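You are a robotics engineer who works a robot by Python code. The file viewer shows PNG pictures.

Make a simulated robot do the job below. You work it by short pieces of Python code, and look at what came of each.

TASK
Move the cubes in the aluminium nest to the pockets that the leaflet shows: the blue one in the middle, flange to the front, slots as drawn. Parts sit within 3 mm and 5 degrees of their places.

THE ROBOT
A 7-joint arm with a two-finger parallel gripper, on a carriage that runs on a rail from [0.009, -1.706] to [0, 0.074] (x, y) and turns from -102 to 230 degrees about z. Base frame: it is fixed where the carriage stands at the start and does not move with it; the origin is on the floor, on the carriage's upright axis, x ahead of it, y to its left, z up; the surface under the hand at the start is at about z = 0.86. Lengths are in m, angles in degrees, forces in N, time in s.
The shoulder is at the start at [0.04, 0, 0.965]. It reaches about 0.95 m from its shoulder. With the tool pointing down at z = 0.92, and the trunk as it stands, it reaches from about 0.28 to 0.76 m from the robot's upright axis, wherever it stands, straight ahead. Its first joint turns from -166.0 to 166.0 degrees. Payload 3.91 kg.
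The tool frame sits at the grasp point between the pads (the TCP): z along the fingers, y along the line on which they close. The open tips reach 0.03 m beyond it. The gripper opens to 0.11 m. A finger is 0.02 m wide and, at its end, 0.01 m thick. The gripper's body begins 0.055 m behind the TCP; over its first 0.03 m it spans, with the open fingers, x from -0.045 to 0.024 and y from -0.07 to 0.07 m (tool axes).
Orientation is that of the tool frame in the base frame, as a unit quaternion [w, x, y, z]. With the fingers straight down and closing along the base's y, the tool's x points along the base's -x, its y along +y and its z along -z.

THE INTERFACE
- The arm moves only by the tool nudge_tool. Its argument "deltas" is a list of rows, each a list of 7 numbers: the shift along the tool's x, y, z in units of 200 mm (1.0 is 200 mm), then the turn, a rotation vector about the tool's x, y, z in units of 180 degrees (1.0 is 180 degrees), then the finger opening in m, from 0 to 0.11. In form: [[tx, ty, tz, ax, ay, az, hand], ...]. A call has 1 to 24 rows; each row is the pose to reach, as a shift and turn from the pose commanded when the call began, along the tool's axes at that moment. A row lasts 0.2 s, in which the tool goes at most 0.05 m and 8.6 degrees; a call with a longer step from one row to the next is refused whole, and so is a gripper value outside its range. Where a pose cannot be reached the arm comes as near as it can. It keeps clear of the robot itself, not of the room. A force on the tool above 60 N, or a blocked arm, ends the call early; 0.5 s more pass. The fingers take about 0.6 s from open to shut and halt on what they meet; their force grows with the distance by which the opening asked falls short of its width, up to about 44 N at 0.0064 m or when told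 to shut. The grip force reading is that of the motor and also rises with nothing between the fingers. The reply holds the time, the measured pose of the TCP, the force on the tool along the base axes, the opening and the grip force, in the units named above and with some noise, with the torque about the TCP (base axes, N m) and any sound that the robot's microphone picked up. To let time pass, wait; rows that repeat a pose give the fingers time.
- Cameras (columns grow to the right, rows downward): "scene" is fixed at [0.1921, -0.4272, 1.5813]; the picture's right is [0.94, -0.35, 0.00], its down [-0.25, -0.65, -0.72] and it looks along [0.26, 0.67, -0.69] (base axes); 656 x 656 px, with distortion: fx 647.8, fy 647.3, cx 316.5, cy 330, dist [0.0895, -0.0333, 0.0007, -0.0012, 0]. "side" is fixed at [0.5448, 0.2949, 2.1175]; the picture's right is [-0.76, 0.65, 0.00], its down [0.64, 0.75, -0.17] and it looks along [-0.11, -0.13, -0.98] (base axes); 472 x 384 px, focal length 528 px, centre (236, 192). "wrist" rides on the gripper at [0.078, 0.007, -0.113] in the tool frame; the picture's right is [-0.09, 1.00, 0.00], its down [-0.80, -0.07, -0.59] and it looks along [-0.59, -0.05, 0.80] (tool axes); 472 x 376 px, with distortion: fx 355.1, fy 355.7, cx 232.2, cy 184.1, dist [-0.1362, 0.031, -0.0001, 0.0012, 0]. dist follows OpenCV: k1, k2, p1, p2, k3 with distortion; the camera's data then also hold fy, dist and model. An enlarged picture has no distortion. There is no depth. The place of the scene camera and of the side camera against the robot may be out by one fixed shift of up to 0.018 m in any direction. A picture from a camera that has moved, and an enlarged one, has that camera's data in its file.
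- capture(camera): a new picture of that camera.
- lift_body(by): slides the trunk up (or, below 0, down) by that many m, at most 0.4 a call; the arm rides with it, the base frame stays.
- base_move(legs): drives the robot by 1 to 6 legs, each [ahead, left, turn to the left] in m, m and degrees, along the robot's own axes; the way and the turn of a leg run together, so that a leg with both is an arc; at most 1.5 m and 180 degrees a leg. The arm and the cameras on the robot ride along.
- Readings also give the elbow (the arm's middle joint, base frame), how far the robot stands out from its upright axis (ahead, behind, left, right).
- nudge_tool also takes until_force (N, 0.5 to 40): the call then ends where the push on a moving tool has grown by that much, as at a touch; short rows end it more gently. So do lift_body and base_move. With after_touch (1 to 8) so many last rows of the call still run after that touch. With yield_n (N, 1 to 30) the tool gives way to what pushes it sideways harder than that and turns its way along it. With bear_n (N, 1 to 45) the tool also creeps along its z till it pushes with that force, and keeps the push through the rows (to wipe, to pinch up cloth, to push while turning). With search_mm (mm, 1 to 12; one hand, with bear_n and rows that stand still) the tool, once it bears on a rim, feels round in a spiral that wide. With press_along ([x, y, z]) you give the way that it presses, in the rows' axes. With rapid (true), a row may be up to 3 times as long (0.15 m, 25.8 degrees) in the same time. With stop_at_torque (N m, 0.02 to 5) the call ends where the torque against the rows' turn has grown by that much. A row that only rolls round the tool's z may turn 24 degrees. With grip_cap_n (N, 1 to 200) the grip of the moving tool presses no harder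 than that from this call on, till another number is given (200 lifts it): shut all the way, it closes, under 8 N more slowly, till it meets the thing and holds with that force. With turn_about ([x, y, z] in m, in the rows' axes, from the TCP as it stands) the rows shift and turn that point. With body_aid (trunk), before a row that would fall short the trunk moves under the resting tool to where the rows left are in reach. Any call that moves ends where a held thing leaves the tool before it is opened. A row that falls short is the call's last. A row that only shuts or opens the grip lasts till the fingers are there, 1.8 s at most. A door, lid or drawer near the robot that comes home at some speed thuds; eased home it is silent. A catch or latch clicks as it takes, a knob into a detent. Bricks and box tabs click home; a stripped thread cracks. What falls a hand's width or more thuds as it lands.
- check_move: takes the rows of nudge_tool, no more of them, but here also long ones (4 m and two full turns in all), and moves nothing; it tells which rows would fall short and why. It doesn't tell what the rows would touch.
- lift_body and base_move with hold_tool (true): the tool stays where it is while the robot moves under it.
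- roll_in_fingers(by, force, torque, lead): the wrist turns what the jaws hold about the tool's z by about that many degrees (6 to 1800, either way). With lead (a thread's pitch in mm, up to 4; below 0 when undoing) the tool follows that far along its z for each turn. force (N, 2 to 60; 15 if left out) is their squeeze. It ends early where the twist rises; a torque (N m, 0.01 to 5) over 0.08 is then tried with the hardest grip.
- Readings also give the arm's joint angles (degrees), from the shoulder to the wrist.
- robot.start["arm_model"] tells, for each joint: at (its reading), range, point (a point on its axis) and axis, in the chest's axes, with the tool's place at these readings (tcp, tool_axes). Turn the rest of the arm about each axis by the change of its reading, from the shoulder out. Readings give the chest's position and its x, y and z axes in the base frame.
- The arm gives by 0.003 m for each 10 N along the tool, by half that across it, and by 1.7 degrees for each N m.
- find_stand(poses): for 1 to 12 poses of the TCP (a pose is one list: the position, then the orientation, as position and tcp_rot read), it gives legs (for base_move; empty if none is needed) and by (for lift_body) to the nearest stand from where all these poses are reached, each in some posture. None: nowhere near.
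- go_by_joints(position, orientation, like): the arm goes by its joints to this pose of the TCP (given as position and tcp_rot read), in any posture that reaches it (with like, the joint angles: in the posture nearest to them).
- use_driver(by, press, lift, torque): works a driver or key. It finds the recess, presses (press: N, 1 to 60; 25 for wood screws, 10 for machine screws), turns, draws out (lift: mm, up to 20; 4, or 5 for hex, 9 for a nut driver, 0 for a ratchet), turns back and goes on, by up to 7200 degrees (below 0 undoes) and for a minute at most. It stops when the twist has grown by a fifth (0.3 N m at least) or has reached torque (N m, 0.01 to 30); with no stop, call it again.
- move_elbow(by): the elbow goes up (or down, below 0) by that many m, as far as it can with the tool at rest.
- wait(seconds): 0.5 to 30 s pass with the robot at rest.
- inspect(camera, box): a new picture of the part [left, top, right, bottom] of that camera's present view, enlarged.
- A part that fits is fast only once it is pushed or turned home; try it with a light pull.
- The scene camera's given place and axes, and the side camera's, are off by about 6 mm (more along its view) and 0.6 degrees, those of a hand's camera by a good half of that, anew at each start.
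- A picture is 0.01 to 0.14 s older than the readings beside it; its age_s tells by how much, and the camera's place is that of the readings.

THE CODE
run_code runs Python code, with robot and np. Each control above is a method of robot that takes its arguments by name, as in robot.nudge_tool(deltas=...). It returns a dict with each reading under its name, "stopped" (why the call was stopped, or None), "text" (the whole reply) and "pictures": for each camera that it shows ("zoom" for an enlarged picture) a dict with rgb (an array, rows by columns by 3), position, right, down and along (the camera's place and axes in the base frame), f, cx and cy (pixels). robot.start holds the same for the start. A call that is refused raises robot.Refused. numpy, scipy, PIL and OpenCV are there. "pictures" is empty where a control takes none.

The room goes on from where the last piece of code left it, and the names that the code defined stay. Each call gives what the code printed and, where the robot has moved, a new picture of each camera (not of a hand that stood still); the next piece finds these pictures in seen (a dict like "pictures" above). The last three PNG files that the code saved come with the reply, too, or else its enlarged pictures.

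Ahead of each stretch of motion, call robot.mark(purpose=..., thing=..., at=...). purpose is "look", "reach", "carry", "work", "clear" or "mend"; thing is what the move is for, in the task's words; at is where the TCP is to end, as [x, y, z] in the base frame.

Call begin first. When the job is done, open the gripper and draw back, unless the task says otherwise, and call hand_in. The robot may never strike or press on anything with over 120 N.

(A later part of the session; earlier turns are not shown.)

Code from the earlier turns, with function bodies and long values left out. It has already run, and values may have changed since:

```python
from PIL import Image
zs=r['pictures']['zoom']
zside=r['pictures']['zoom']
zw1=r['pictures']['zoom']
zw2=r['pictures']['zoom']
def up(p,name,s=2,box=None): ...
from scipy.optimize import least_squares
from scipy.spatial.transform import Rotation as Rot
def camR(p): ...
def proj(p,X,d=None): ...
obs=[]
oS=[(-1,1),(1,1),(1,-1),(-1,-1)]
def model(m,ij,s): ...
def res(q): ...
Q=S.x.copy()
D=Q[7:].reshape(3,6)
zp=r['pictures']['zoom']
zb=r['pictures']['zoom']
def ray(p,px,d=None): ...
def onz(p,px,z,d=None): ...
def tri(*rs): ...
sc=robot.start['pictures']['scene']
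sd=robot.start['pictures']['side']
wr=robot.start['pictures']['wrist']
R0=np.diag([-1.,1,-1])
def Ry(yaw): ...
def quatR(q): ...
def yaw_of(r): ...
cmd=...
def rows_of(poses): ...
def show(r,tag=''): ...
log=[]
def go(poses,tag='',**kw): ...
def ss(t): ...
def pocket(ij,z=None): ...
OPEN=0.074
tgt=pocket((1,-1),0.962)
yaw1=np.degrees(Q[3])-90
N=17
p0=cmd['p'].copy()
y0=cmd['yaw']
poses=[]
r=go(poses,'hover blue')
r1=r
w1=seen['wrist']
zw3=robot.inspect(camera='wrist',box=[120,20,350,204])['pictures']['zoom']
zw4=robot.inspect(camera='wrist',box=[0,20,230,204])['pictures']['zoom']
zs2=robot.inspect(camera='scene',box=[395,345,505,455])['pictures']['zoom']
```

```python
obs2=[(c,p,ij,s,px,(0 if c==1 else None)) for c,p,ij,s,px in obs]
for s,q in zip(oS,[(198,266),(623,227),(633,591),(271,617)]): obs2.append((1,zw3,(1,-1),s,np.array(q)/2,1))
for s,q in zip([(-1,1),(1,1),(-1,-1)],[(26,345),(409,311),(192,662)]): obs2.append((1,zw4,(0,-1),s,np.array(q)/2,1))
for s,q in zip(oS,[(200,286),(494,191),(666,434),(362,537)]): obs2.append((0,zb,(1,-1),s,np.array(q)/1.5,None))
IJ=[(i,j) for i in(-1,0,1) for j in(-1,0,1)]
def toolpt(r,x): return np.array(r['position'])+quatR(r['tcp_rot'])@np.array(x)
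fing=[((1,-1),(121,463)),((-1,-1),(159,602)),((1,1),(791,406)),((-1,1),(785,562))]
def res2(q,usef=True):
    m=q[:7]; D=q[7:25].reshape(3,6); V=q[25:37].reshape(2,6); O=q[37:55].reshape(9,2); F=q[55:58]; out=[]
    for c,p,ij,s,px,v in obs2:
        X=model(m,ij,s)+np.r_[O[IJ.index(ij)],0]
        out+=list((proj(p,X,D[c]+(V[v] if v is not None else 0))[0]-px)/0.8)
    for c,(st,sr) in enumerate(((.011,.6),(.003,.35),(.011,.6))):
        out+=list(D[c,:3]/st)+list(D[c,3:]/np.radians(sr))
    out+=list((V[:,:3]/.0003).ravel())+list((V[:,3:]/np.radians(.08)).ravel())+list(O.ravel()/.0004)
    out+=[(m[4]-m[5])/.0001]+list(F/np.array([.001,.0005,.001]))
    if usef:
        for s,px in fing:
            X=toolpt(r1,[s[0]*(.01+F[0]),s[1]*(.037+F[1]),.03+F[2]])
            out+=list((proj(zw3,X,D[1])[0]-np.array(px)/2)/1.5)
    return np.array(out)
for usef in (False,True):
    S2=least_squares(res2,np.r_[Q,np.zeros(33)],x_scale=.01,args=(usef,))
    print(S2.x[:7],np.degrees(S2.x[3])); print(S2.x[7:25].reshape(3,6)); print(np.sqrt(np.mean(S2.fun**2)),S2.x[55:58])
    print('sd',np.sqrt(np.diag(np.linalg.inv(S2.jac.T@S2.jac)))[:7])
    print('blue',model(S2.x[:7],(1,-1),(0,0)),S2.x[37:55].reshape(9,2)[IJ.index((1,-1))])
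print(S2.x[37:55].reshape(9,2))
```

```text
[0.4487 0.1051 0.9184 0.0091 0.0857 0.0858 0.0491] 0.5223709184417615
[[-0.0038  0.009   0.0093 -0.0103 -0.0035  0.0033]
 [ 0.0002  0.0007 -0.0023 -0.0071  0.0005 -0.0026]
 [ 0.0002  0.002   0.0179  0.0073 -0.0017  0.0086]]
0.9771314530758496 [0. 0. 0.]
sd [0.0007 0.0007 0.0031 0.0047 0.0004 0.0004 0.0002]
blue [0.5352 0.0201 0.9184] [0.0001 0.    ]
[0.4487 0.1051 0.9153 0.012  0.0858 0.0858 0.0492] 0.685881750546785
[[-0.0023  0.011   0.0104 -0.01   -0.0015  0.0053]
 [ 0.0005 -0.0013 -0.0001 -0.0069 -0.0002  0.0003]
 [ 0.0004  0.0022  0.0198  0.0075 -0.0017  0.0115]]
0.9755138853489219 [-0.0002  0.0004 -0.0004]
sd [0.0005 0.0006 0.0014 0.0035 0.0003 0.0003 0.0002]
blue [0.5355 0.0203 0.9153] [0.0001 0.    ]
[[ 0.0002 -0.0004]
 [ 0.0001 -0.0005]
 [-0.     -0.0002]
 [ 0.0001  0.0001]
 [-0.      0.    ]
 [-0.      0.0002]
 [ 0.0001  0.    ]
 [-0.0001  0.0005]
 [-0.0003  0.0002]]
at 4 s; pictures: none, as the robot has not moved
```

```python
from scipy.ndimage import map_coordinates, gaussian_filter, gaussian_filter1d
from PIL import ImageDraw
def edge_find(p,a,b,ts,rng=4):
    # a,b: pixel ends (corner origin); returns found pixels and strengths
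    if '_f' not in p: p['_f']=(p['rgb'].astype(float)/255)
    im=p['_f']; H,W=im.shape[:2]
    t=(b-a)/np.linalg.norm(b-a); n=np.array([-t[1],t[0]]); out=[]
    s=np.arange(-rng-2,rng+2.01,0.1)
    for tt in ts:
        c=a+(b-a)*tt
        P=c[None,None]+s[:,None,None]*n+np.arange(-2,2.1,1)[None,:,None]*t
        if P[...,0].min()<1 or P[...,1].min()<1 or P[...,0].max()>W-2 or P[...,1].max()>H-2: out.append(None); continue
        pr=np.stack([map_coordinates(im[...,k],[P[...,1]-.5,P[...,0]-.5],order=1).mean(1) for k in range(3)],1)
        g=np.linalg.norm(gaussian_filter1d(pr,7,axis=0,order=1),axis=1)*10
        k=20+np.argmax(g[20:-20])
        if k==20 or k==len(s)-21 or g[k]<0.02: out.append(None); continue
        out.append((c+s[k]*n,n,g[k]))
    return out
SIDES=[(1,0),(-1,0),(0,1),(0,-1)]
def rot2(th): return np.array([[np.cos(th),-np.sin(th),0],[np.sin(th),np.cos(th),0],[0,0,1]])
def edge_pts(cen,th,a,side,ts,campos,rho=0.0008):
    n=rot2(th)@np.array([side[0],side[1],0.]); t=rot2(th)@np.array([-side[1],side[0],0.]); ez=np.array([0,0,1.])
    fc=cen+n*(a/2-rho)-ez*rho; v=campos-fc
    if v@n>0: d=(n+ez)/2**.5
    else: d=n*(v@ez)-ez*(v@n); d/=np.linalg.norm(d)
    return fc+rho*d+np.outer((np.array(ts)-.5)*a,t)
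kind={(-1,1):'w',(0,1):'gy',(1,1):'w',(-1,0):'gy',(1,0):'gy',(-1,-1):'w',(0,-1):'gy',(1,-1):'b'}
def ts_for(k,side):
    if (k=='gy' and side[1]!=0) or (k=='gx' and side[0]!=0): return [.1,.18,.26,.74,.82,.9]
    return [.12,.27,.42,.58,.73,.88]
def collect(p,c,v,m,Dc,cubes,rng=3):
    E=[]
    for ij,k,cid in cubes:
        cen=model(m,ij,(0,0))
        for side in SIDES:
            ts=ts_for(k,side); X=edge_pts(cen,m[3],m[6],side,[0,1],p['position']); ab=proj(p,X,Dc)
            f=edge_find(p,ab[0],ab[1],ts,rng)
            good=[(t,x) for t,x in zip(ts,f) if x is not None]
            if len(good)>=3: E.append(dict(p=p,c=c,v=v,ij=ij,cid=cid,side=side,ts=[g[0] for g in good],px=np.array([g[1][0] for g in good]),n=good[0][1][1]))
    return E
m=S2.x[:7].copy(); m[6]=.0496; D=S2.x[7:25].reshape(3,6)
C0=[(ij,k,n) for n,(ij,k) in enumerate(kind.items())]
sel=lambda L:[c for c in C0 if c[0] in L]
E=collect(zs,0,None,m,D[0],C0,2.5)+collect(zb,0,None,m,D[0],sel([(1,-1)]),4)+collect(zp,0,None,m,D[0],sel([(0,-1)]),4)
E+=collect(zw1,1,0,m,D[1],sel([(0,-1),(1,-1),(1,0)]))+collect(zw2,1,0,m,D[1],sel([(0,1),(1,1),(1,0)]))
E+=collect(zw3,1,1,m,D[1],sel([(1,-1)]),4)+collect(zw4,1,1,m,D[1],sel([(0,-1)]),4)
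E+=collect(zside,2,None,m,D[2],sel([(1,-1),(1,0),(1,1),(0,1),(-1,1)]),1.5)
print(len(E))
def fitE(E,nv,nc,m,D,extra=None,usef=True):
    def unpack(q): return q[:7],q[7:25].reshape(3,6),q[25:25+6*nv].reshape(nv,6),q[25+6*nv:25+6*nv+3*nc].reshape(nc,3),q[-3:]
    def f(q):
        m,D,V,O,F=unpack(q); out=[]
        for e in E:
            o=O[e['cid']]; X=edge_pts(model(m,e['ij'],(0,0))+np.r_[o[:2],0],m[3]+o[2],m[6],e['side'],e['ts'],e['p']['position'])
            rr=((proj(e['p'],X,D[e['c']]+(V[e['v']] if e['v'] is not None else 0))-e['px'])@e['n'])/0.8
            out+=list(np.sign(rr)*np.sqrt(np.log1p(rr*rr)))
        for c,(st,sr) in enumerate(((.011,.6),(.003,.35),(.011,.6))):
            out+=list(D[c,:3]/st)+list(D[c,3:]/np.radians(sr))
        out+=list((V[:,:3]/.0003).ravel())+list((V[:,3:]/np.radians(.08)).ravel())+list((O/np.array([.0005,.0005,.01])).ravel())
        out+=[(m[4]-m[5])/.00005]+list(F/np.array([.001,.0005,.001]))
        if usef:
          for s,px in fing:
            X=toolpt(r1,[s[0]*(.01+F[0]),s[1]*(.037+F[1]),.03+F[2]])
            out+=list((proj(zw3,X,D[1])[0]-np.array(px)/2)/1.5)
        if extra: out+=list(extra(m,D,V,O))
        return np.array(out)
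    S=least_squares(f,np.r_[m,D.ravel(),np.zeros(6*nv+3*nc+3)],x_scale=.003,max_nfev=25)
    o=unpack(S.x)
    print('m',o[0].round(5),'yaw',np.degrees(o[0][3]).round(2),'rms',np.sqrt(np.mean(S.fun**2)).round(2))
    print('sd',np.sqrt(np.diag(np.linalg.inv(S.jac.T@S.jac)))[:7]); return o
o=fitE(E,2,8,m,D,usef=False); print(o[1])
o=fitE(E,2,8,m,D); print(o[1]); print(o[2]); print(o[3]*[1000,1000,57.3])
```

```text
86
m [0.4486 0.1057 0.9174 0.0103 0.0862 0.0862 0.05  ] yaw 0.59 rms 0.35
sd [0.0007 0.0007 0.0031 0.0049 0.0004 0.0004 0.0002]
[[-0.0014  0.0038  0.0055 -0.0055 -0.0005 -0.0032]
 [ 0.0009 -0.0008 -0.0026 -0.0041  0.001  -0.0022]
 [ 0.0026  0.0061  0.0139  0.0049 -0.0002  0.0083]]
m [0.4484 0.1053 0.916  0.0124 0.086  0.086  0.05  ] yaw 0.71 rms 0.37
sd [0.0005 0.0005 0.0013 0.0037 0.0003 0.0003 0.0001]
[[ 0.0001  0.0054  0.0076 -0.0057  0.0012 -0.0018]
 [ 0.0006 -0.0016 -0.001  -0.0047  0.0004 -0.0001]
 [ 0.0028  0.0061  0.0174  0.0048  0.0001  0.0103]]
[[-0.     -0.     -0.0001 -0.0002 -0.0001 -0.0002]
 [ 0.0001 -0.      0.     -0.0002 -0.     -0.0002]]
[[-0.0576 -0.0515 -0.089 ]
 [ 0.1006 -0.1502 -0.0648]
 [ 0.0185 -0.0563  0.0555]
 [-0.143  -0.0015  0.0254]
 [-0.0163  0.0577 -0.084 ]
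 [-0.1103  0.0921  0.0106]
 [ 0.0624  0.0504 -0.0217]
 [ 0.1455  0.0593  0.0553]]
at 4 s; pictures: none, as the robot has not moved
```

```python
M=o[0].copy(); D=o[1].copy(); Q[:7]=M; TH=np.degrees(M[3]); ZG=0.917
tgt=pocket((1,-1),ZG); p0=cmd['p'].copy(); y0=cmd['yaw']; N=5
poses=[(p0+(tgt-p0)*np.array([ss(k/N/0.5),ss(k/N/0.5),ss(k/N)]),TH-90,OPEN) for k in range(1,N+1)]
robot.mark(purpose='reach',thing='blue cube',at=[float(a) for a in tgt])
r=go(poses,'down'); print(tgt)
if not r['stopped'] and np.linalg.norm(r['contact_force'])<3:
    r=go([(tgt,TH-90,0.0)],'grip',grip_cap_n=30)
rg=r
zw5=robot.inspect(camera='wrist',box=[100,50,370,265])['pictures']['zoom']; up(zw5,'a.png')
```

```text
down t 5.4 p [0.5345 0.0215 0.916 ] ypr [-89.27   0.16  -0.16] F [-0.4, 0.7, -0.2] T [-0.01, -0.01, 0.03] w 0.074 gf 0.1 stop None
[0.5354 0.0204 0.917 ]
grip t 7.2 p [0.5346 0.0216 0.9159] ypr [-89.27   0.16  -0.16] F [0.0, -0.1, 0.4] T [-0.02, 0.02, 0.01] w 0.0498 gf 26.4 stop None
at 7 s; pictures: scene, wrist, side, a.png
```

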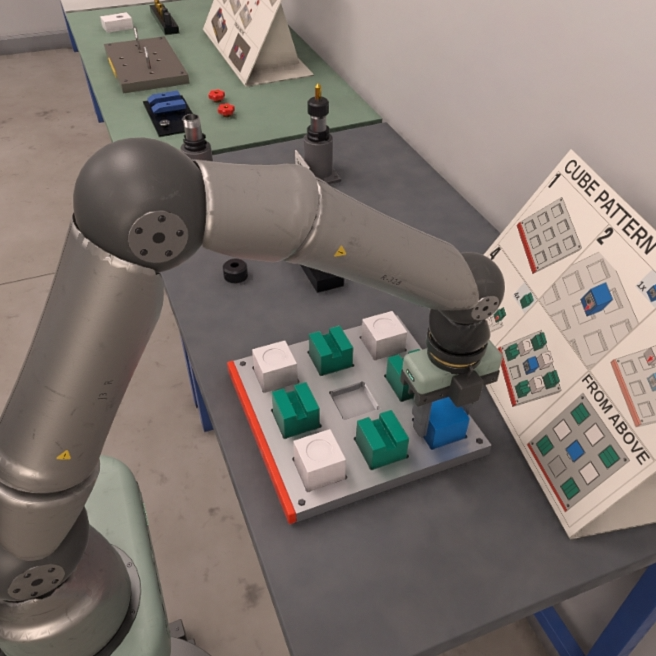

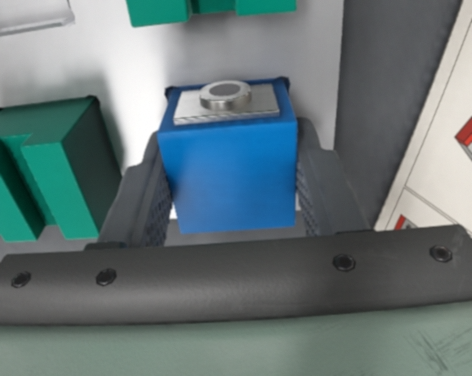

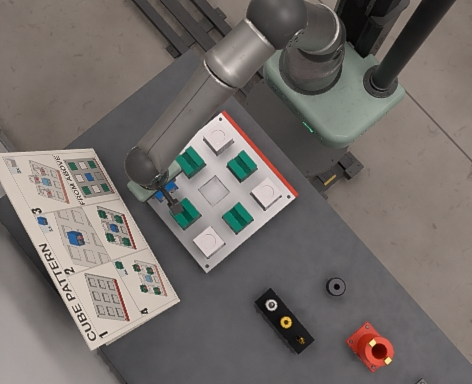

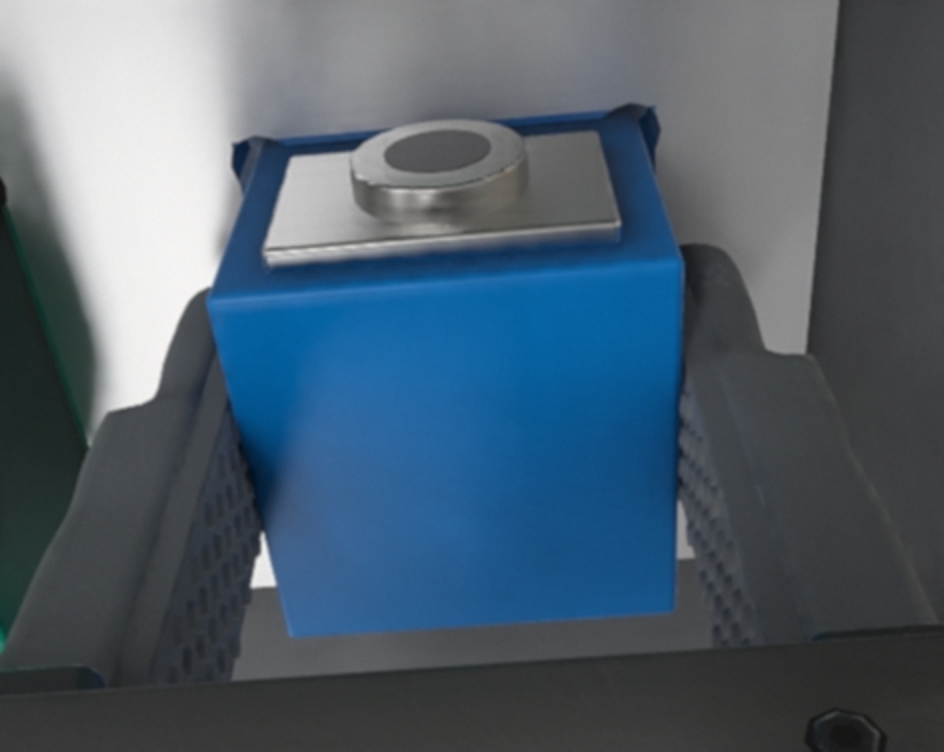

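```python
def fit_cube(p,cen,th,k,Dc,rng=6,fixz=False):
    x=np.r_[cen,th]
    for it,rg_ in enumerate((rng,3)):
        EE=[]
        for side in SIDES:
            ts=ts_for(k,side); ab=proj(p,edge_pts(x[:3],x[3],.05,side,[0,1],p['position']),Dc)
            f=edge_find(p,ab[0],ab[1],ts,rg_)
            EE+=[(side,t,g[0],g[1]) for t,g in zip(ts,f) if g is not None]
        def f(y):
            return np.r_[[(proj(p,edge_pts(y[:3],y[3],.05,s,[t],p['position']),Dc)[0]-px)@n for s,t,px,n in EE],(y[2]-cen[2])*(1e4 if fixz else 100)]
        S=least_squares(f,x,x_scale=.001,loss='soft_l1',f_scale=.4); x=S.x
    return x,len(EE),np.sqrt(np.mean(S.fun**2))
x,n,rms=fit_cube(zw5,pocket((1,-1)),M[3],'b',D[1]); print(x,np.degrees(x[3]),n,rms)
print('in tool',quatR(rg['tcp_rot']).T@(x[:3]-rg['position']))
x,n,rms=fit_cube(seen['wrist'],pocket((1,-1)),M[3],'b',D[1]); print(x,np.degrees(x[3]),n,rms)
print('in tool',quatR(rg['tcp_rot']).T@(x[:3]-rg['position']))
for rr,pp in ((robot.start,wr),(r1,w1),(rg,zw5)): print(quatR(rr['tcp_rot']).T@(pp['position']-np.array(rr['position'])))
rd=log[1][2]; print(rd['pictures'].keys())
if 'wrist' in rd['pictures']:
    x,n,rms=fit_cube(rd['pictures']['wrist'],pocket((1,-1)),M[3],'b',D[1]); print('before grip',x,np.degrees(x[3]),n,rms)
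```

```text
[0.5356 0.0214 0.9152 0.0158] 0.9077320723100245 24 0.8535023764346031
in tool [-0.0002  0.001   0.0007]
[0.5356 0.0218 0.9156 0.0118] 0.6769357133086654 24 0.49997988892816453
in tool [0.0002 0.001  0.0003]
[ 0.0782  0.0067 -0.1114]
[ 0.0785  0.0064 -0.112 ]
[ 0.0795  0.0079 -0.1107]
dict_keys([])
at 7 s; pictures: none, as the robot has not moved
```

```python
for i in range(3):
    c=robot.capture(camera='wrist'); p=c['pictures']['wrist']; print(p['position'],p['right'],p['along'])
print(c['text'],c.keys())
print(zw5['position'],zw5['right'],zw5['along'])
for rr,pp in ((robot.start,wr),(r1,w1),(rg,zw5)):
    Rt=quatR(rr['tcp_rot']); print(rr['tcp_rot'],np.degrees(Rot.from_matrix(camR(pp)@Rt).as_rotvec()))
am=robot.start['arm_model']
def fk(r):
    T=np.eye(4)
    for a0,a,pt,ax in zip(am['at'],r['joint angles'],am['point'],am['axis']):
        ax=np.array(ax)/np.linalg.norm(ax); Rj=Rot.from_rotvec(ax*np.radians(a-a0)).as_matrix(); J=np.eye(4); J[:3,:3]=Rj; J[:3,3]=np.array(pt)-Rj@pt; T=T@J
    return T[:3,:3]@am['tcp']+T[:3,3]+r['chest position'], np.degrees(Rot.from_matrix(T[:3,:3]).as_euler('zyx'))
for rr in (robot.start,r1,log[1][2],rg): print(rr['position'],*fk(rr),rr['chest position'],rr['robot x, y, heading'])
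```

```text
[0.5418 0.1015 1.0264] [ 0.9969 -0.0779 -0.004 ] [-0.0498 -0.5958 -0.8016]
[0.5418 0.1015 1.0264] [ 0.9969 -0.0779 -0.004 ] [-0.0498 -0.5958 -0.8016]
[0.5418 0.1015 1.0264] [ 0.9969 -0.0779 -0.004 ] [-0.0498 -0.5958 -0.8016]
taken dict_keys(['stopped', 'text', 'taken', 'pictures'])
[0.5418 0.1015 1.0264] [ 0.9969 -0.0779 -0.004 ] [-0.0498 -0.5958 -0.8016]
[0.0, 0.0, 1.0, 0.001] [ 27.4835  30.2907 -91.3785]
[0.0, 0.703, 0.711, -0.002] [ 27.7192  30.1474 -91.6133]
[0.0, 0.703, 0.712, -0.002] [ 27.5549  30.3076 -91.5993]
[0.4364, 0.1146, 1.1158] [0.4376 0.1143 1.1149] [-0.0517 -0.0156  0.0185] [0.0003, -0.0006, 0.9643] [-0.0005, -0.0011, 0.0]
[0.5393, 0.0196, 0.9622] [0.54   0.0192 0.9625] [-89.4727   0.0639  -0.2142] [0.0003, -0.0006, 0.9643] [-0.0005, -0.0011, 0.0]
[0.5345, 0.0215, 0.916] [0.5367 0.0212 0.9158] [-89.4346   0.1482  -0.2215] [0.0003, -0.0006, 0.9643] [-0.0005, -0.0011, 0.0]
[0.5346, 0.0216, 0.9159] [0.5368 0.0215 0.9158] [-89.4927   0.1487  -0.14  ] [0.0004, -0.0006, 0.9643] [-0.0005, -0.0011, 0.0]
at 7 s; pictures: none, as the robot has not moved
```

```python
def trap(t,a=0.25):
    t=float(np.clip(t,0,1)); v=1/(1-a)
    if t<a: return v*t*t/(2*a)
    if t>1-a: return 1-v*(1-t)**2/(2*a)
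    return v*(t-a/2)
def arc(tgt,yaw,ztop,N,nup,ndown,xy,yw,w):
    p0=cmd['p'].copy(); y0=cmd['yaw']; out=[]
    for k in range(1,N+1):
        s=ss((k-xy[0])/(xy[1]-xy[0]))
        z=p0[2]+(ztop-p0[2])*ss(k/nup)+(tgt[2]-ztop)*ss((k-(N-ndown))/ndown)
        out.append((np.r_[p0[:2]+(tgt[:2]-p0[:2])*s,z],y0+(yaw-y0)*trap((k-yw[0])/(yw[1]-yw[0])),w))
    return out
ZH=0.938
tgt=pocket((0,0),ZH)
poses=arc(tgt,TH,0.985,20,6,6,(4,16),(3,18),0.0)
for p in poses: print(p[0],round(p[1],1))
print(robot.check_move(deltas=rows_of(poses))['text'])
robot.mark(purpose='carry',thing='blue cube',at=[float(a) for a in pocket((0,0),ZG)])
r=go(poses,'carry blue'); print(tgt,fk(r))
zs3=robot.inspect(camera='scene',box=[300,330,410,440])['pictures']['zoom']
wv=robot.capture(camera='wrist')['pictures']['wrist']
up(wv,'a.png');up(zs3,'b.png',1.5)
```

```text
[0.5354 0.0204 0.922 ] -89.3
[0.5354 0.0204 0.9346] -89.3
[0.5354 0.0204 0.951 ] -89.3
[0.5354 0.0204 0.9674] -88.2
[0.5337 0.022  0.98  ] -85.0
[0.529  0.0267 0.985 ] -79.7
[0.5218 0.0336 0.985 ] -72.3
[0.5129 0.0424 0.985 ] -64.3
[0.5027 0.0523 0.985 ] -56.3
[0.4919 0.0628 0.985 ] -48.3
[0.4811 0.0734 0.985 ] -40.3
[0.471  0.0833 0.985 ] -32.3
[0.462 0.092 0.985] -24.3
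[0.4548 0.099  0.985 ] -16.3
[0.4501 0.1036 0.9815] -8.9
[0.4484 0.1053 0.9728] -3.6
[0.4484 0.1053 0.9615] -0.4
[0.4484 0.1053 0.9502] 0.7
[0.4484 0.1053 0.9415] 0.7
[0.4484 0.1053 0.938 ] 0.7
every row is in reach
carry blue t 11.5 p [0.4503 0.1048 0.9392] ypr [ 0.8  -0.   -0.34] F [0.0, 0.7, -0.9] T [-0.01, 0.0, -0.02] w 0.0498 gf 26.7 stop None
[0.4484 0.1053 0.938 ] (array([0.4501, 0.1054, 0.9382]), array([ 0.7765, -0.0115, -0.2662]))
at 12 s; pictures: scene, wrist, side, a.png, b.png
```

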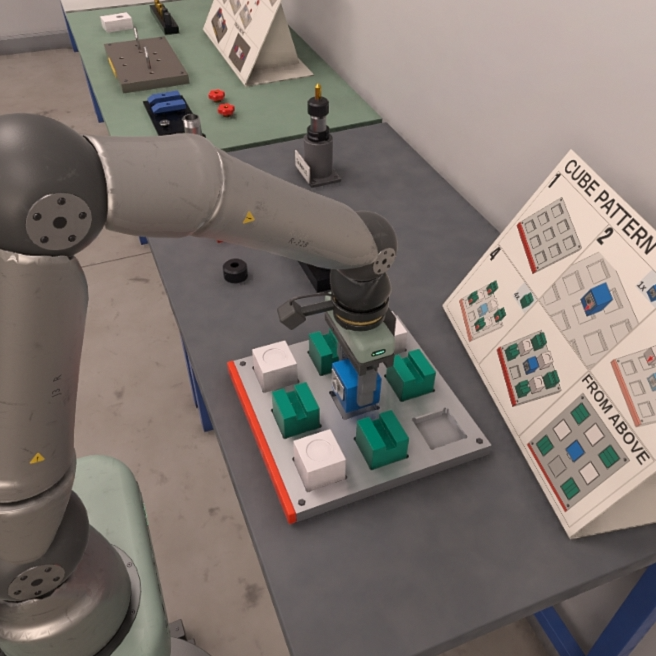

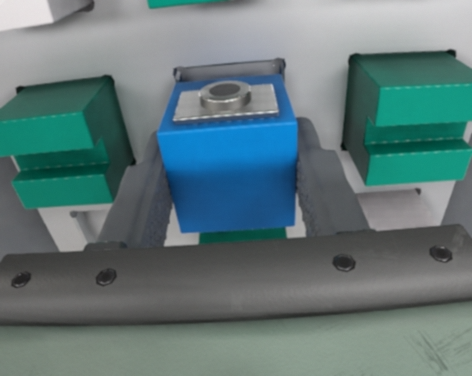

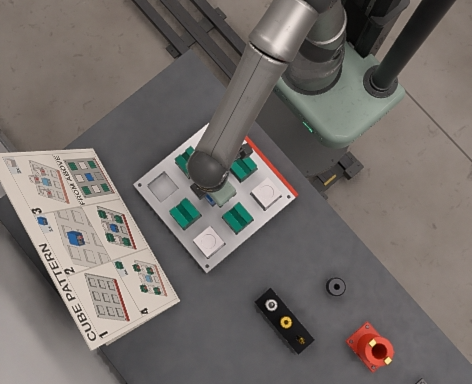

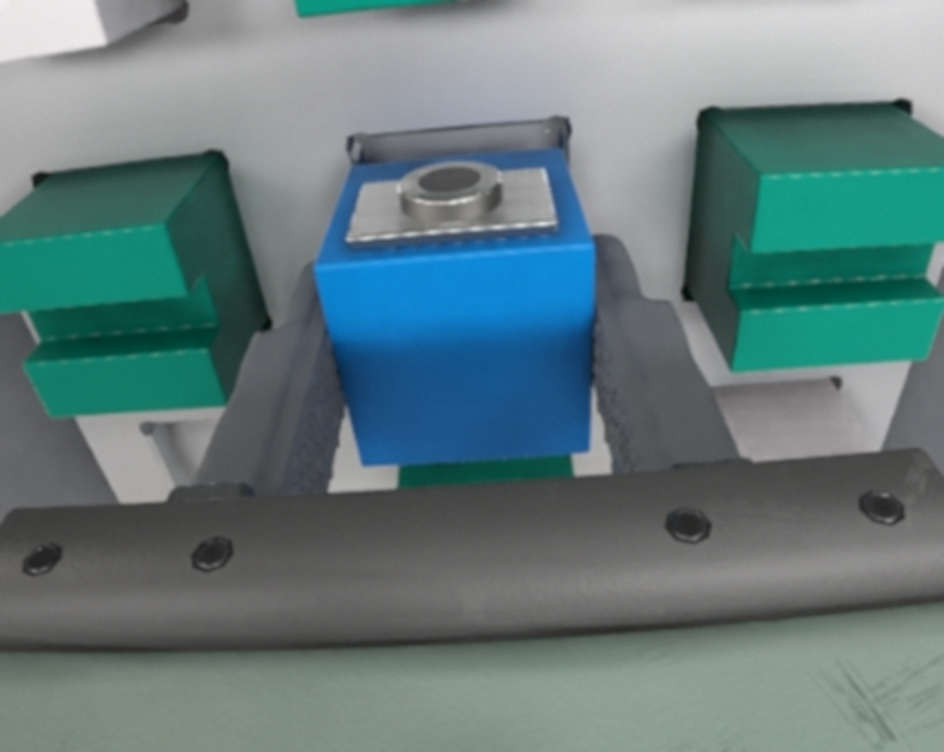

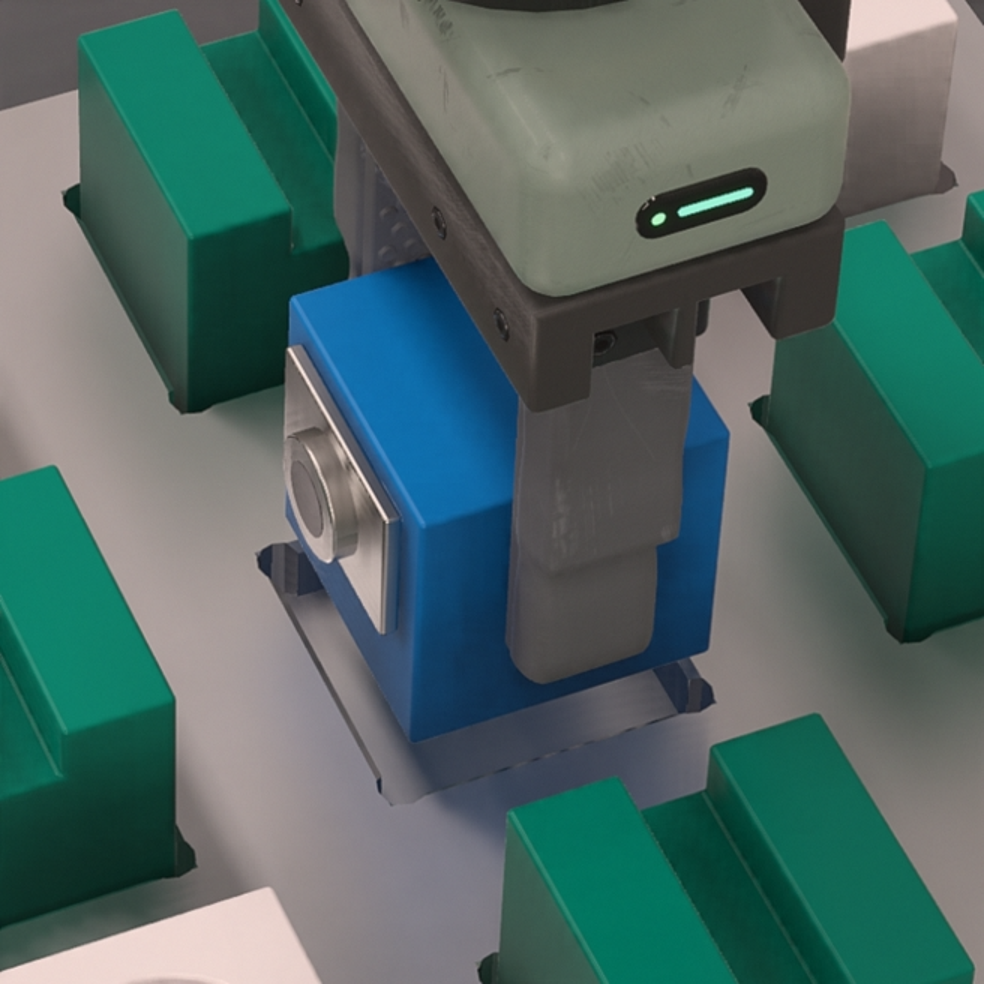

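```python
state=dict(kind); del state[(1,-1)]
def boxes(r,held):
    Rt=quatR(r['tcp_rot']); p=np.array(r['position']); w=r['gripper_width']/2; B=[]
    B.append(('g',p,Rt,[-.027,-.075,-.2],[.027,.075,-.052])); B.append(('g',p,Rt,[-.05,-.03,-.2],[.0,.03,-.052]))
    B.append(('g',p,Rt,[-.055,-.055,-.3],[.055,.055,-.125]))
    for s in(1,-1):
        B.append(('g',p,Rt,[-.013,min(s*(w-.001),s*(w+.012)),-.06],[.013,max(s*(w-.001),s*(w+.012)),.032]))
        B.append(('g',p,Rt,[-.014,min(s*w,s*(w+.018)),-.06],[.014,max(s*w,s*(w+.018)),.008]))
    if held: B.append(('h',p,Rt,[-.027,-.027,-.002],[.027,.027,.052]))
    for ij,k in state.items(): B.append((ij,pocket(ij),rot2(M[3]),[-.027,-.027,-.05],[.027,.027,.002]))
    return B
def hidden(X,c,B,own):
    for name,p,Rb,lo,hi in B:
        if name==own: continue
        a=Rb.T@(X-p); d=Rb.T@(c-X); d[np.abs(d)<1e-9]=1e-9
        t1=(np.array(lo)-a)/d; t2=(np.array(hi)-a)/d
        if max(np.minimum(t1,t2).max(),0)<min(np.maximum(t1,t2).min(),1): return True
    return False
def find_edges(p,Dc,cen,th,k,B,own,rng):
    EE=[]
    for side in SIDES:
        ts=np.array(ts_for(k,side)); X=edge_pts(cen,th,.05,side,ts,p['position'])
        for t,x in zip(ts,X):
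            y=camR(p)@(x-p['position'])
            if y[2]<.02 or np.hypot(y[0],y[1])/y[2]>1.0 or hidden(x,p['position'],B,own): continue
            ab=proj(p,edge_pts(cen,th,.05,side,[t-.05,t+.05],p['position']),Dc)
            g=edge_find(p,ab[0],ab[1],[.5],rng)[0]
            if g is not None: EE.append((side,t,g[0],g[1]))
    return EE
def eres(p,Dc,cen,th,EE): return [(proj(p,edge_pts(cen,th,.05,s,[t],p['position']),Dc)[0]-px)@n for s,t,px,n in EE]
offs={}
def scene_zoom(X,half=55):
    c=proj(sc,X,D[0])[0]; return robot.inspect(camera='scene',box=[int(c[0]-half),int(c[1]-half),int(c[0]+half),int(c[1]+half)])['pictures']['zoom']
def locate(r,held,draw=True):
    wv=robot.capture(camera='wrist')['pictures']['wrist']; B=boxes(r,held)
    z=scene_zoom(np.array(r['position'])-[0,0,.02])
    x=np.r_[np.zeros(6),r['position'],M[3]]
    for rw,rs in((6,10),(3,4),(2,3)):
        EN={ij:find_edges(wv,D[1]+x[:6],pocket(ij)+offs.get(ij,0),M[3],k,B,ij,rw) for ij,k in state.items()}
        EH=find_edges(wv,D[1]+x[:6],x[6:9],x[9],held,B,'h',rw) if held else []
        ES=find_edges(z,D[0],x[6:9],x[9],held,B,'h',rs) if held else []
        def f(y):
            out=[]
            for ij,e in EN.items(): out+=eres(wv,D[1]+y[:6],pocket(ij)+offs.get(ij,0),M[3],e)
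            out+=eres(wv,D[1]+y[:6],y[6:9],y[9],EH)+[a/2 for a in eres(z,D[0],y[6:9],y[9],ES)]
            out=np.array(out)/.6; out=np.sign(out)*np.sqrt(np.log1p(out**2))
            return np.r_[out,y[:3]/.001,y[3:6]/np.radians(.15),(y[6:9]-r['position'])/.005,(y[9]-M[3])/.05]
        S=least_squares(f,x,x_scale=.001,max_nfev=12); x=S.x
    if draw:
        for p,L,nm,s in((wv,sum(EN.values(),[])+EH,'a.png',2),(z,ES,'b.png',1)):
            im=Image.fromarray(p['rgb']); im=im.resize((im.width*s,im.height*s),Image.BICUBIC); d=ImageDraw.Draw(im)
            for e in L: d.ellipse([e[2][0]*s-1.5,e[2][1]*s-1.5,e[2][0]*s+1.5,e[2][1]*s+1.5],fill='red')
            im.save(nm)
    tcp=wv['position']+camR(wv).T@x[:3]-quatR(r['tcp_rot'])@np.array([.0785,.007,-.1115])
    print('edges',sum(map(len,EN.values())),len(EH),len(ES),'rms',np.sqrt(np.mean(S.fun**2)).round(2),'cam shift mm',(camR(wv).T@x[:3]*1000).round(1),'tcp by cam',tcp)
    if held: print('held top',x[6:9],'yaw err',np.degrees(x[9]-M[3]).round(2))
    return x[6:9],np.degrees(x[9]-M[3]),tcp
h,dy,_=locate(r,'b'); print('offset mm',(h-pocket((0,0)))*1000)
```

```text
edges 38 9 8 rms 0.68 cam shift mm [-0.5 -1.8 -1. ] tcp by cam [0.4492 0.1044 0.9384]
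held top [0.4502 0.105  0.9381] yaw err 0.23
offset mm [ 1.8198 -0.3393 22.1536]
at 12 s; pictures: a.png, b.png
```

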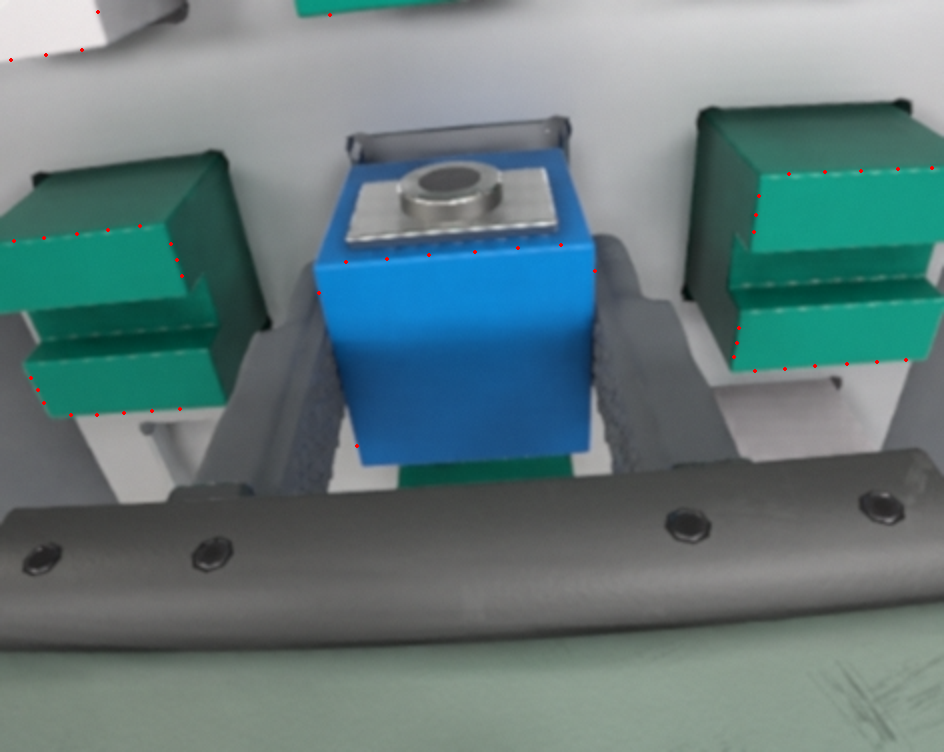

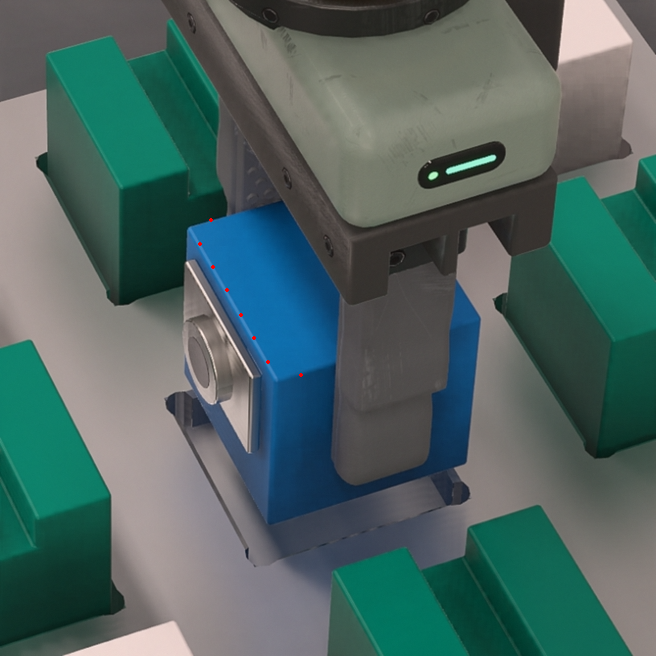

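```python
def insert(ij,h,dy,name,over=0.001):
    e=h-pocket(ij); p0=cmd['p'].copy(); tgt=p0-e-[0,0,over]; N=6
    yaw=cmd['yaw']-(dy if abs(dy)>.4 else 0)
    fz=[.12,.32,.52,.72,.88,1]; fx=[.7,1,1,1,1,1]
    poses=[(p0+(tgt-p0)*np.array([a,a,b]),yaw,0.0) for a,b in zip(fx,fz)]
    robot.mark(purpose='carry',thing=name,at=[float(a) for a in tgt])
    r=go(poses,'insert',until_force=8); print('aim',tgt); return r
r=insert((0,0),h,dy,'blue cube')
h,dy,_=locate(r,'b'); print('offset mm',(h-pocket((0,0)))*1000)
```

```text
insert t 13.1 p [0.4486 0.106  0.9167] ypr [ 0.69 -0.12 -0.11] F [0.2, 2.1, -0.1] T [0.03, -0.04, -0.02] w 0.0498 gf 26.7 stop None
aim [0.4466 0.1057 0.9148]
edges 25 13 9 rms 0.58 cam shift mm [-1.6 -2.  -1.2] tcp by cam [0.4471 0.1041 0.9161]
held top [0.4478 0.1045 0.916 ] yaw err -0.13
offset mm [-0.6061 -0.8454  0.0305]
at 13 s; pictures: scene, wrist, side, a.png, b.png
```

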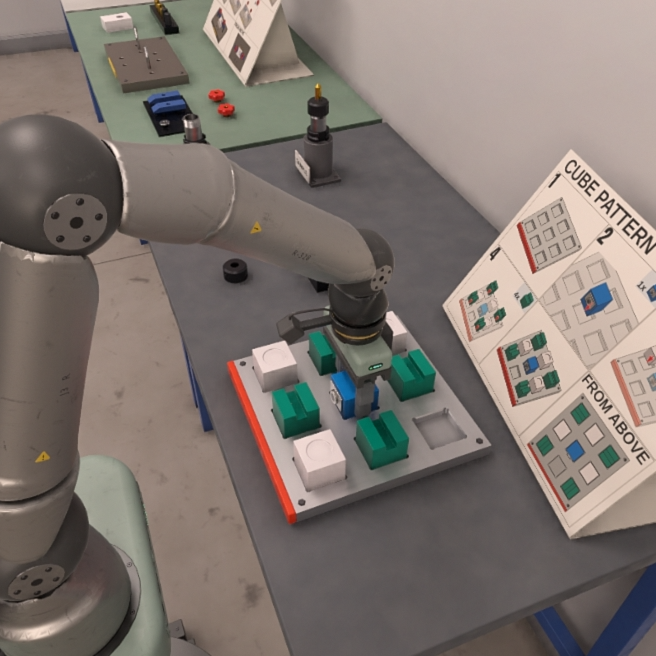

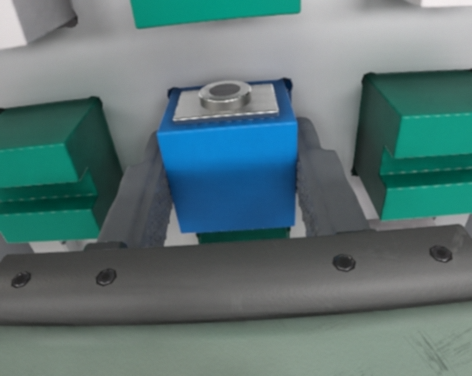

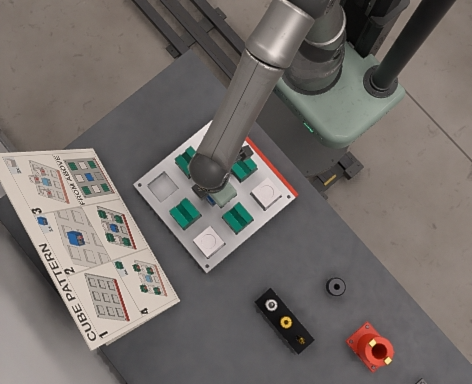

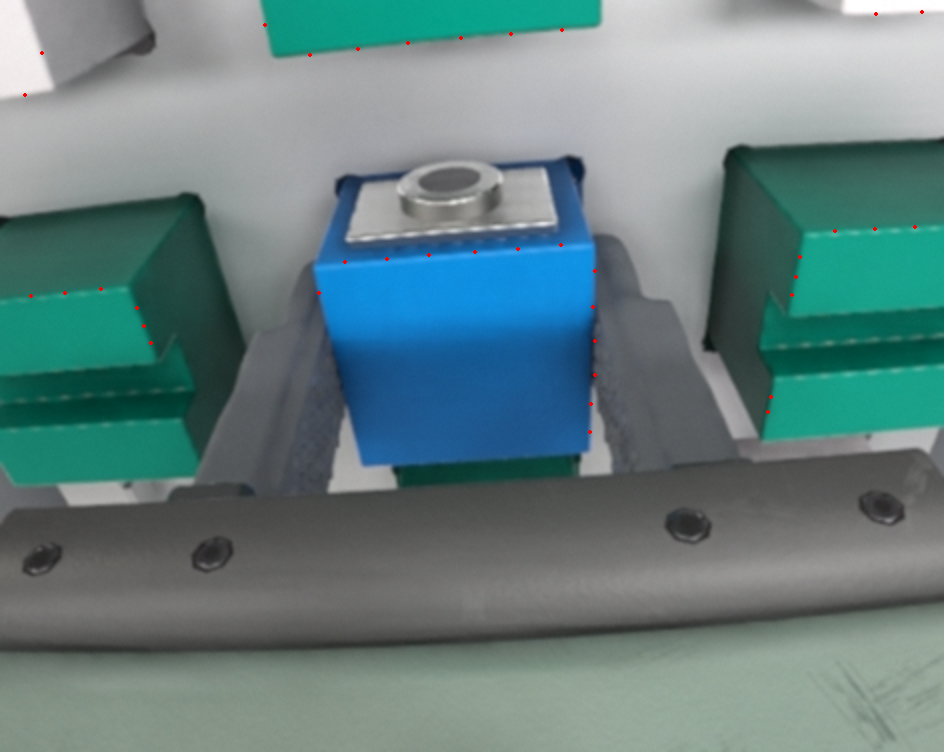

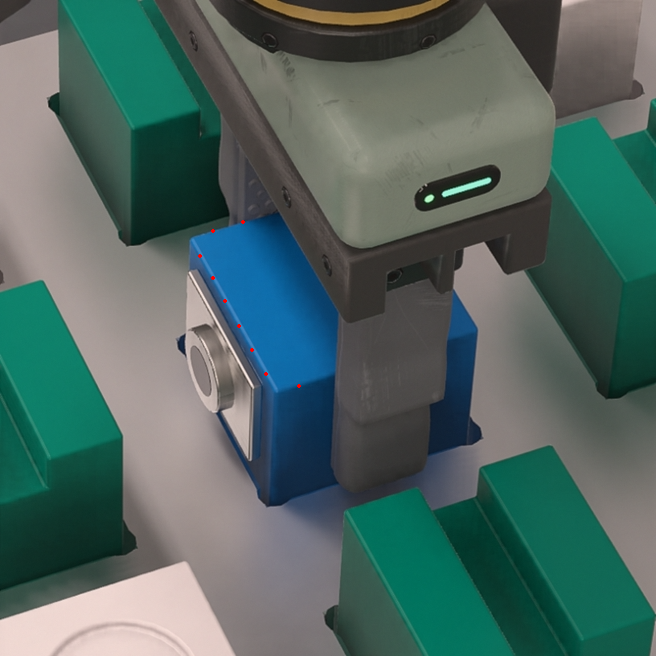

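```python
OPEN=0.070; bias=np.array([.0007,-.0008,.0005]); ZG=0.916; ZC=0.960
def release(ij,k,name,h=None):
    p0=cmd['p'].copy(); top=np.r_[p0[:2],ZC]; yaw=cmd['yaw']
    robot.mark(purpose='clear',thing=name,at=[float(a) for a in top])
    r=go([(p0,yaw,OPEN)]+[(p0+(top-p0)*s,yaw,OPEN) for s in(.26,.74,1)],'release')
    state[ij]=k
    if h is not None: offs[ij]=np.r_[np.clip((h-pocket(ij))[:2],-.0008,.0008),0]
    return r
def pick(ij,name,N=8):
    tgt=pocket(ij,ZG)-bias; yaw=TH+90*round((cmd['yaw']-TH)/90)
    poses=arc(tgt,yaw,ZC+.006,N,2,4,(0,N-3),(0,N-3),OPEN)
    robot.mark(purpose='reach',thing=name,at=[float(a) for a in tgt])
    r=go(poses,'reach'); print('aim',tgt)
    assert not r['stopped'] and np.linalg.norm(r['contact_force'])<3.5
    r=go([(tgt,yaw,0.0)],'grip'); k=state.pop(ij); offs.pop(ij,None)
    return r,k
r=release((0,0),'b','blue cube',h)
r,k=pick((1,0),'green cube')
h,dy,_=locate(r,k); print('offset mm',(h-pocket((1,0)))*1000)
```

```text
release t 14.6 p [0.4472 0.1049 0.9611] ypr [ 0.69 -0.12 -0.23] F [-0.6, 0.4, 0.1] T [-0.02, 0.02, 0.0] w 0.0698 gf 0.0 stop None
reach t 16.6 p [0.533  0.1069 0.9156] ypr [ 0.57 -0.12 -0.23] F [-0.3, -0.9, -0.9] T [-0.02, -0.02, 0.01] w 0.0698 gf 0.0 stop None
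aim [0.5337 0.1072 0.9155]
grip t 17.5 p [0.5331 0.1069 0.9156] ypr [ 0.57 -0.12 -0.11] F [0.3, -0.5, 0.2] T [0.07, -0.03, -0.01] w 0.0498 gf 27.9 stop None
edges 21 9 9 rms 0.73 cam shift mm [-0.7 -1.5 -1.5] tcp by cam [0.5322 0.106  0.9148]
held top [0.5352 0.1065 0.9161] yaw err 0.44
offset mm [0.8338 0.1203 0.0841]
at 18 s; pictures: scene, wrist, side, a.png, b.png
```

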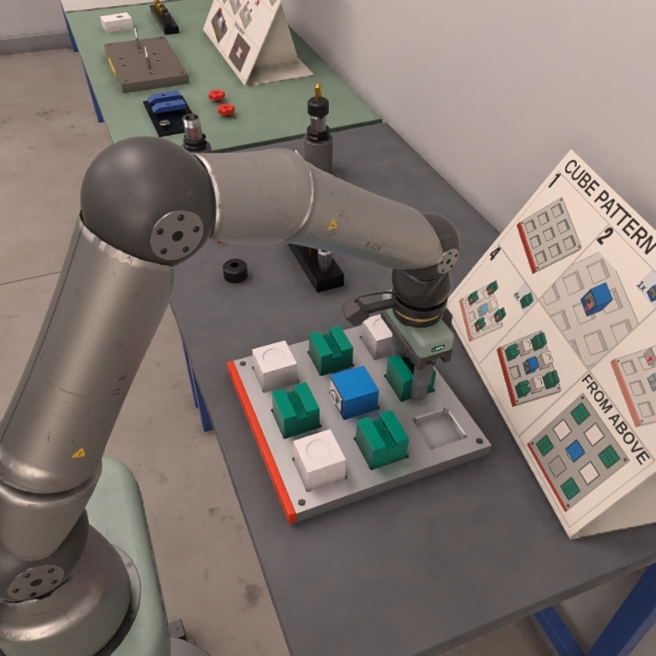

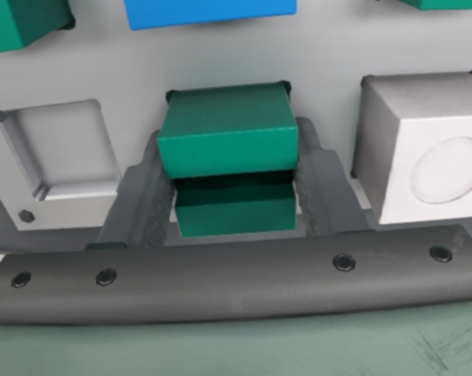

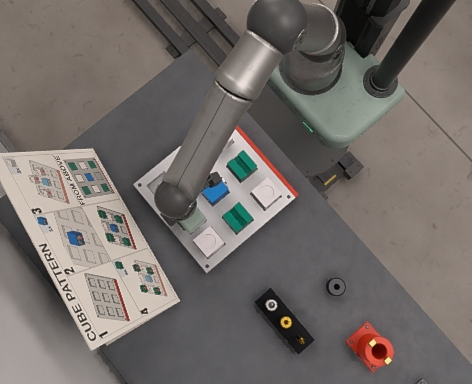

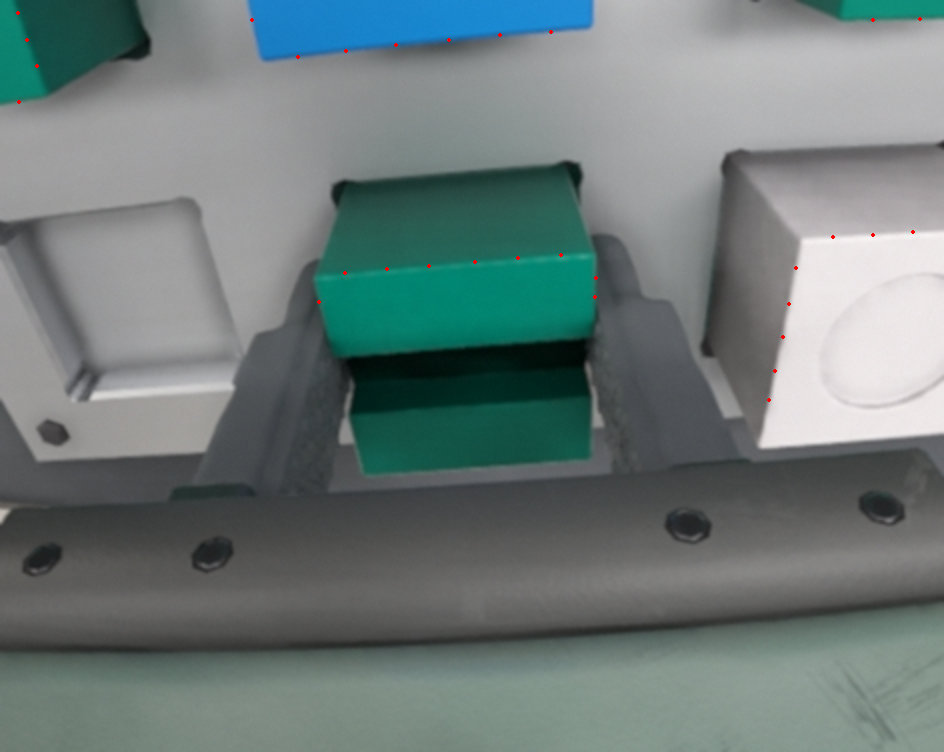

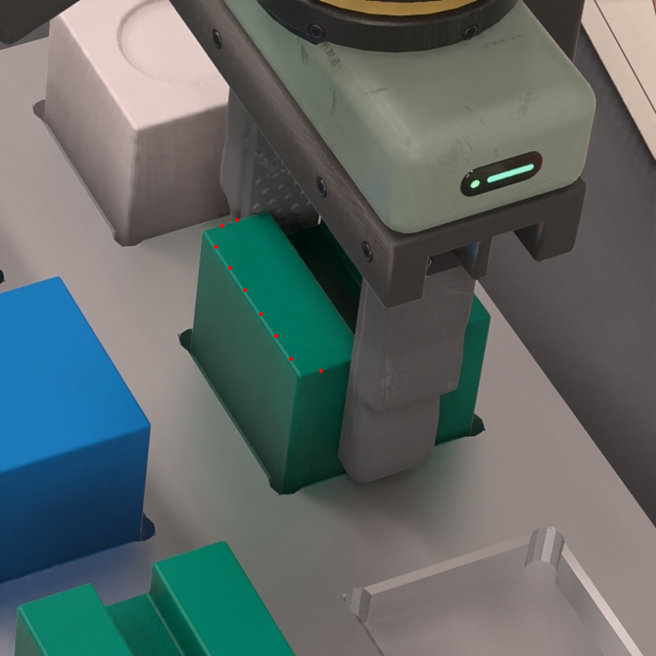

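```python
_fe=find_edges
def find_edges(p,Dc,cen,th,k,B,own,rng):
    if own=='h' and 'dist' in p: B=[]
    return _fe(p,Dc,cen,th,k,B,own,rng)
def carry(src,dst,name,turn=0,high=False):
    off=cmd['p']-pocket(src)
    if turn: off=np.r_[0,0,off[2]]
    tgt=pocket(dst)+off+[0,0,.020]
    if turn or high: poses=arc(tgt,cmd['yaw']+turn,0.985 if high else 0.962,20 if high else 18,6 if high else 5,6 if high else 5,(4,16) if high else (3,14),(3,18) if high else (2.5,17),0.0)
    else: poses=arc(tgt,cmd['yaw'],0.952,9,4,4,(2,8),(2,8),0.0)
    t=robot.check_move(deltas=rows_of(poses))['text']; assert 'every row' in t,t
    robot.mark(purpose='carry',thing=name,at=[float(a) for a in tgt-[0,0,.02]])
    r=go(poses,'carry'); print('aim',tgt); return r
h,dy,_=locate(r,k,False); print('offset mm',(h-pocket((1,0)))*1000)
r=carry((1,0),(1,-1),'green cube')
h,dy,_=locate(r,k); print('offset mm',(h-pocket((1,-1)))*1000)
```

```text
edges 21 24 6 rms 0.55 cam shift mm [-0.9 -1.4 -1.5] tcp by cam [0.532  0.106  0.9148]
held top [0.5346 0.1065 0.9158] yaw err 0.23
offset mm [ 0.2416  0.1038 -0.1983]
carry t 19.8 p [0.5364 0.0222 0.9359] ypr [ 0.57 -0.12 -0.23] F [-0.3, 1.0, -0.8] T [0.02, -0.01, 0.02] w 0.0498 gf 27.9 stop None
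aim [0.5347 0.0212 0.9355]
edges 2 23 9 rms 0.66 cam shift mm [ 1.  -1.9  0.9] tcp by cam [0.5361 0.0212 0.9364]
held top [0.5388 0.0216 0.9369] yaw err 0.33
offset mm [ 3.3589  1.1822 20.9142]
at 20 s; pictures: scene, wrist, side, a.png, b.png
```

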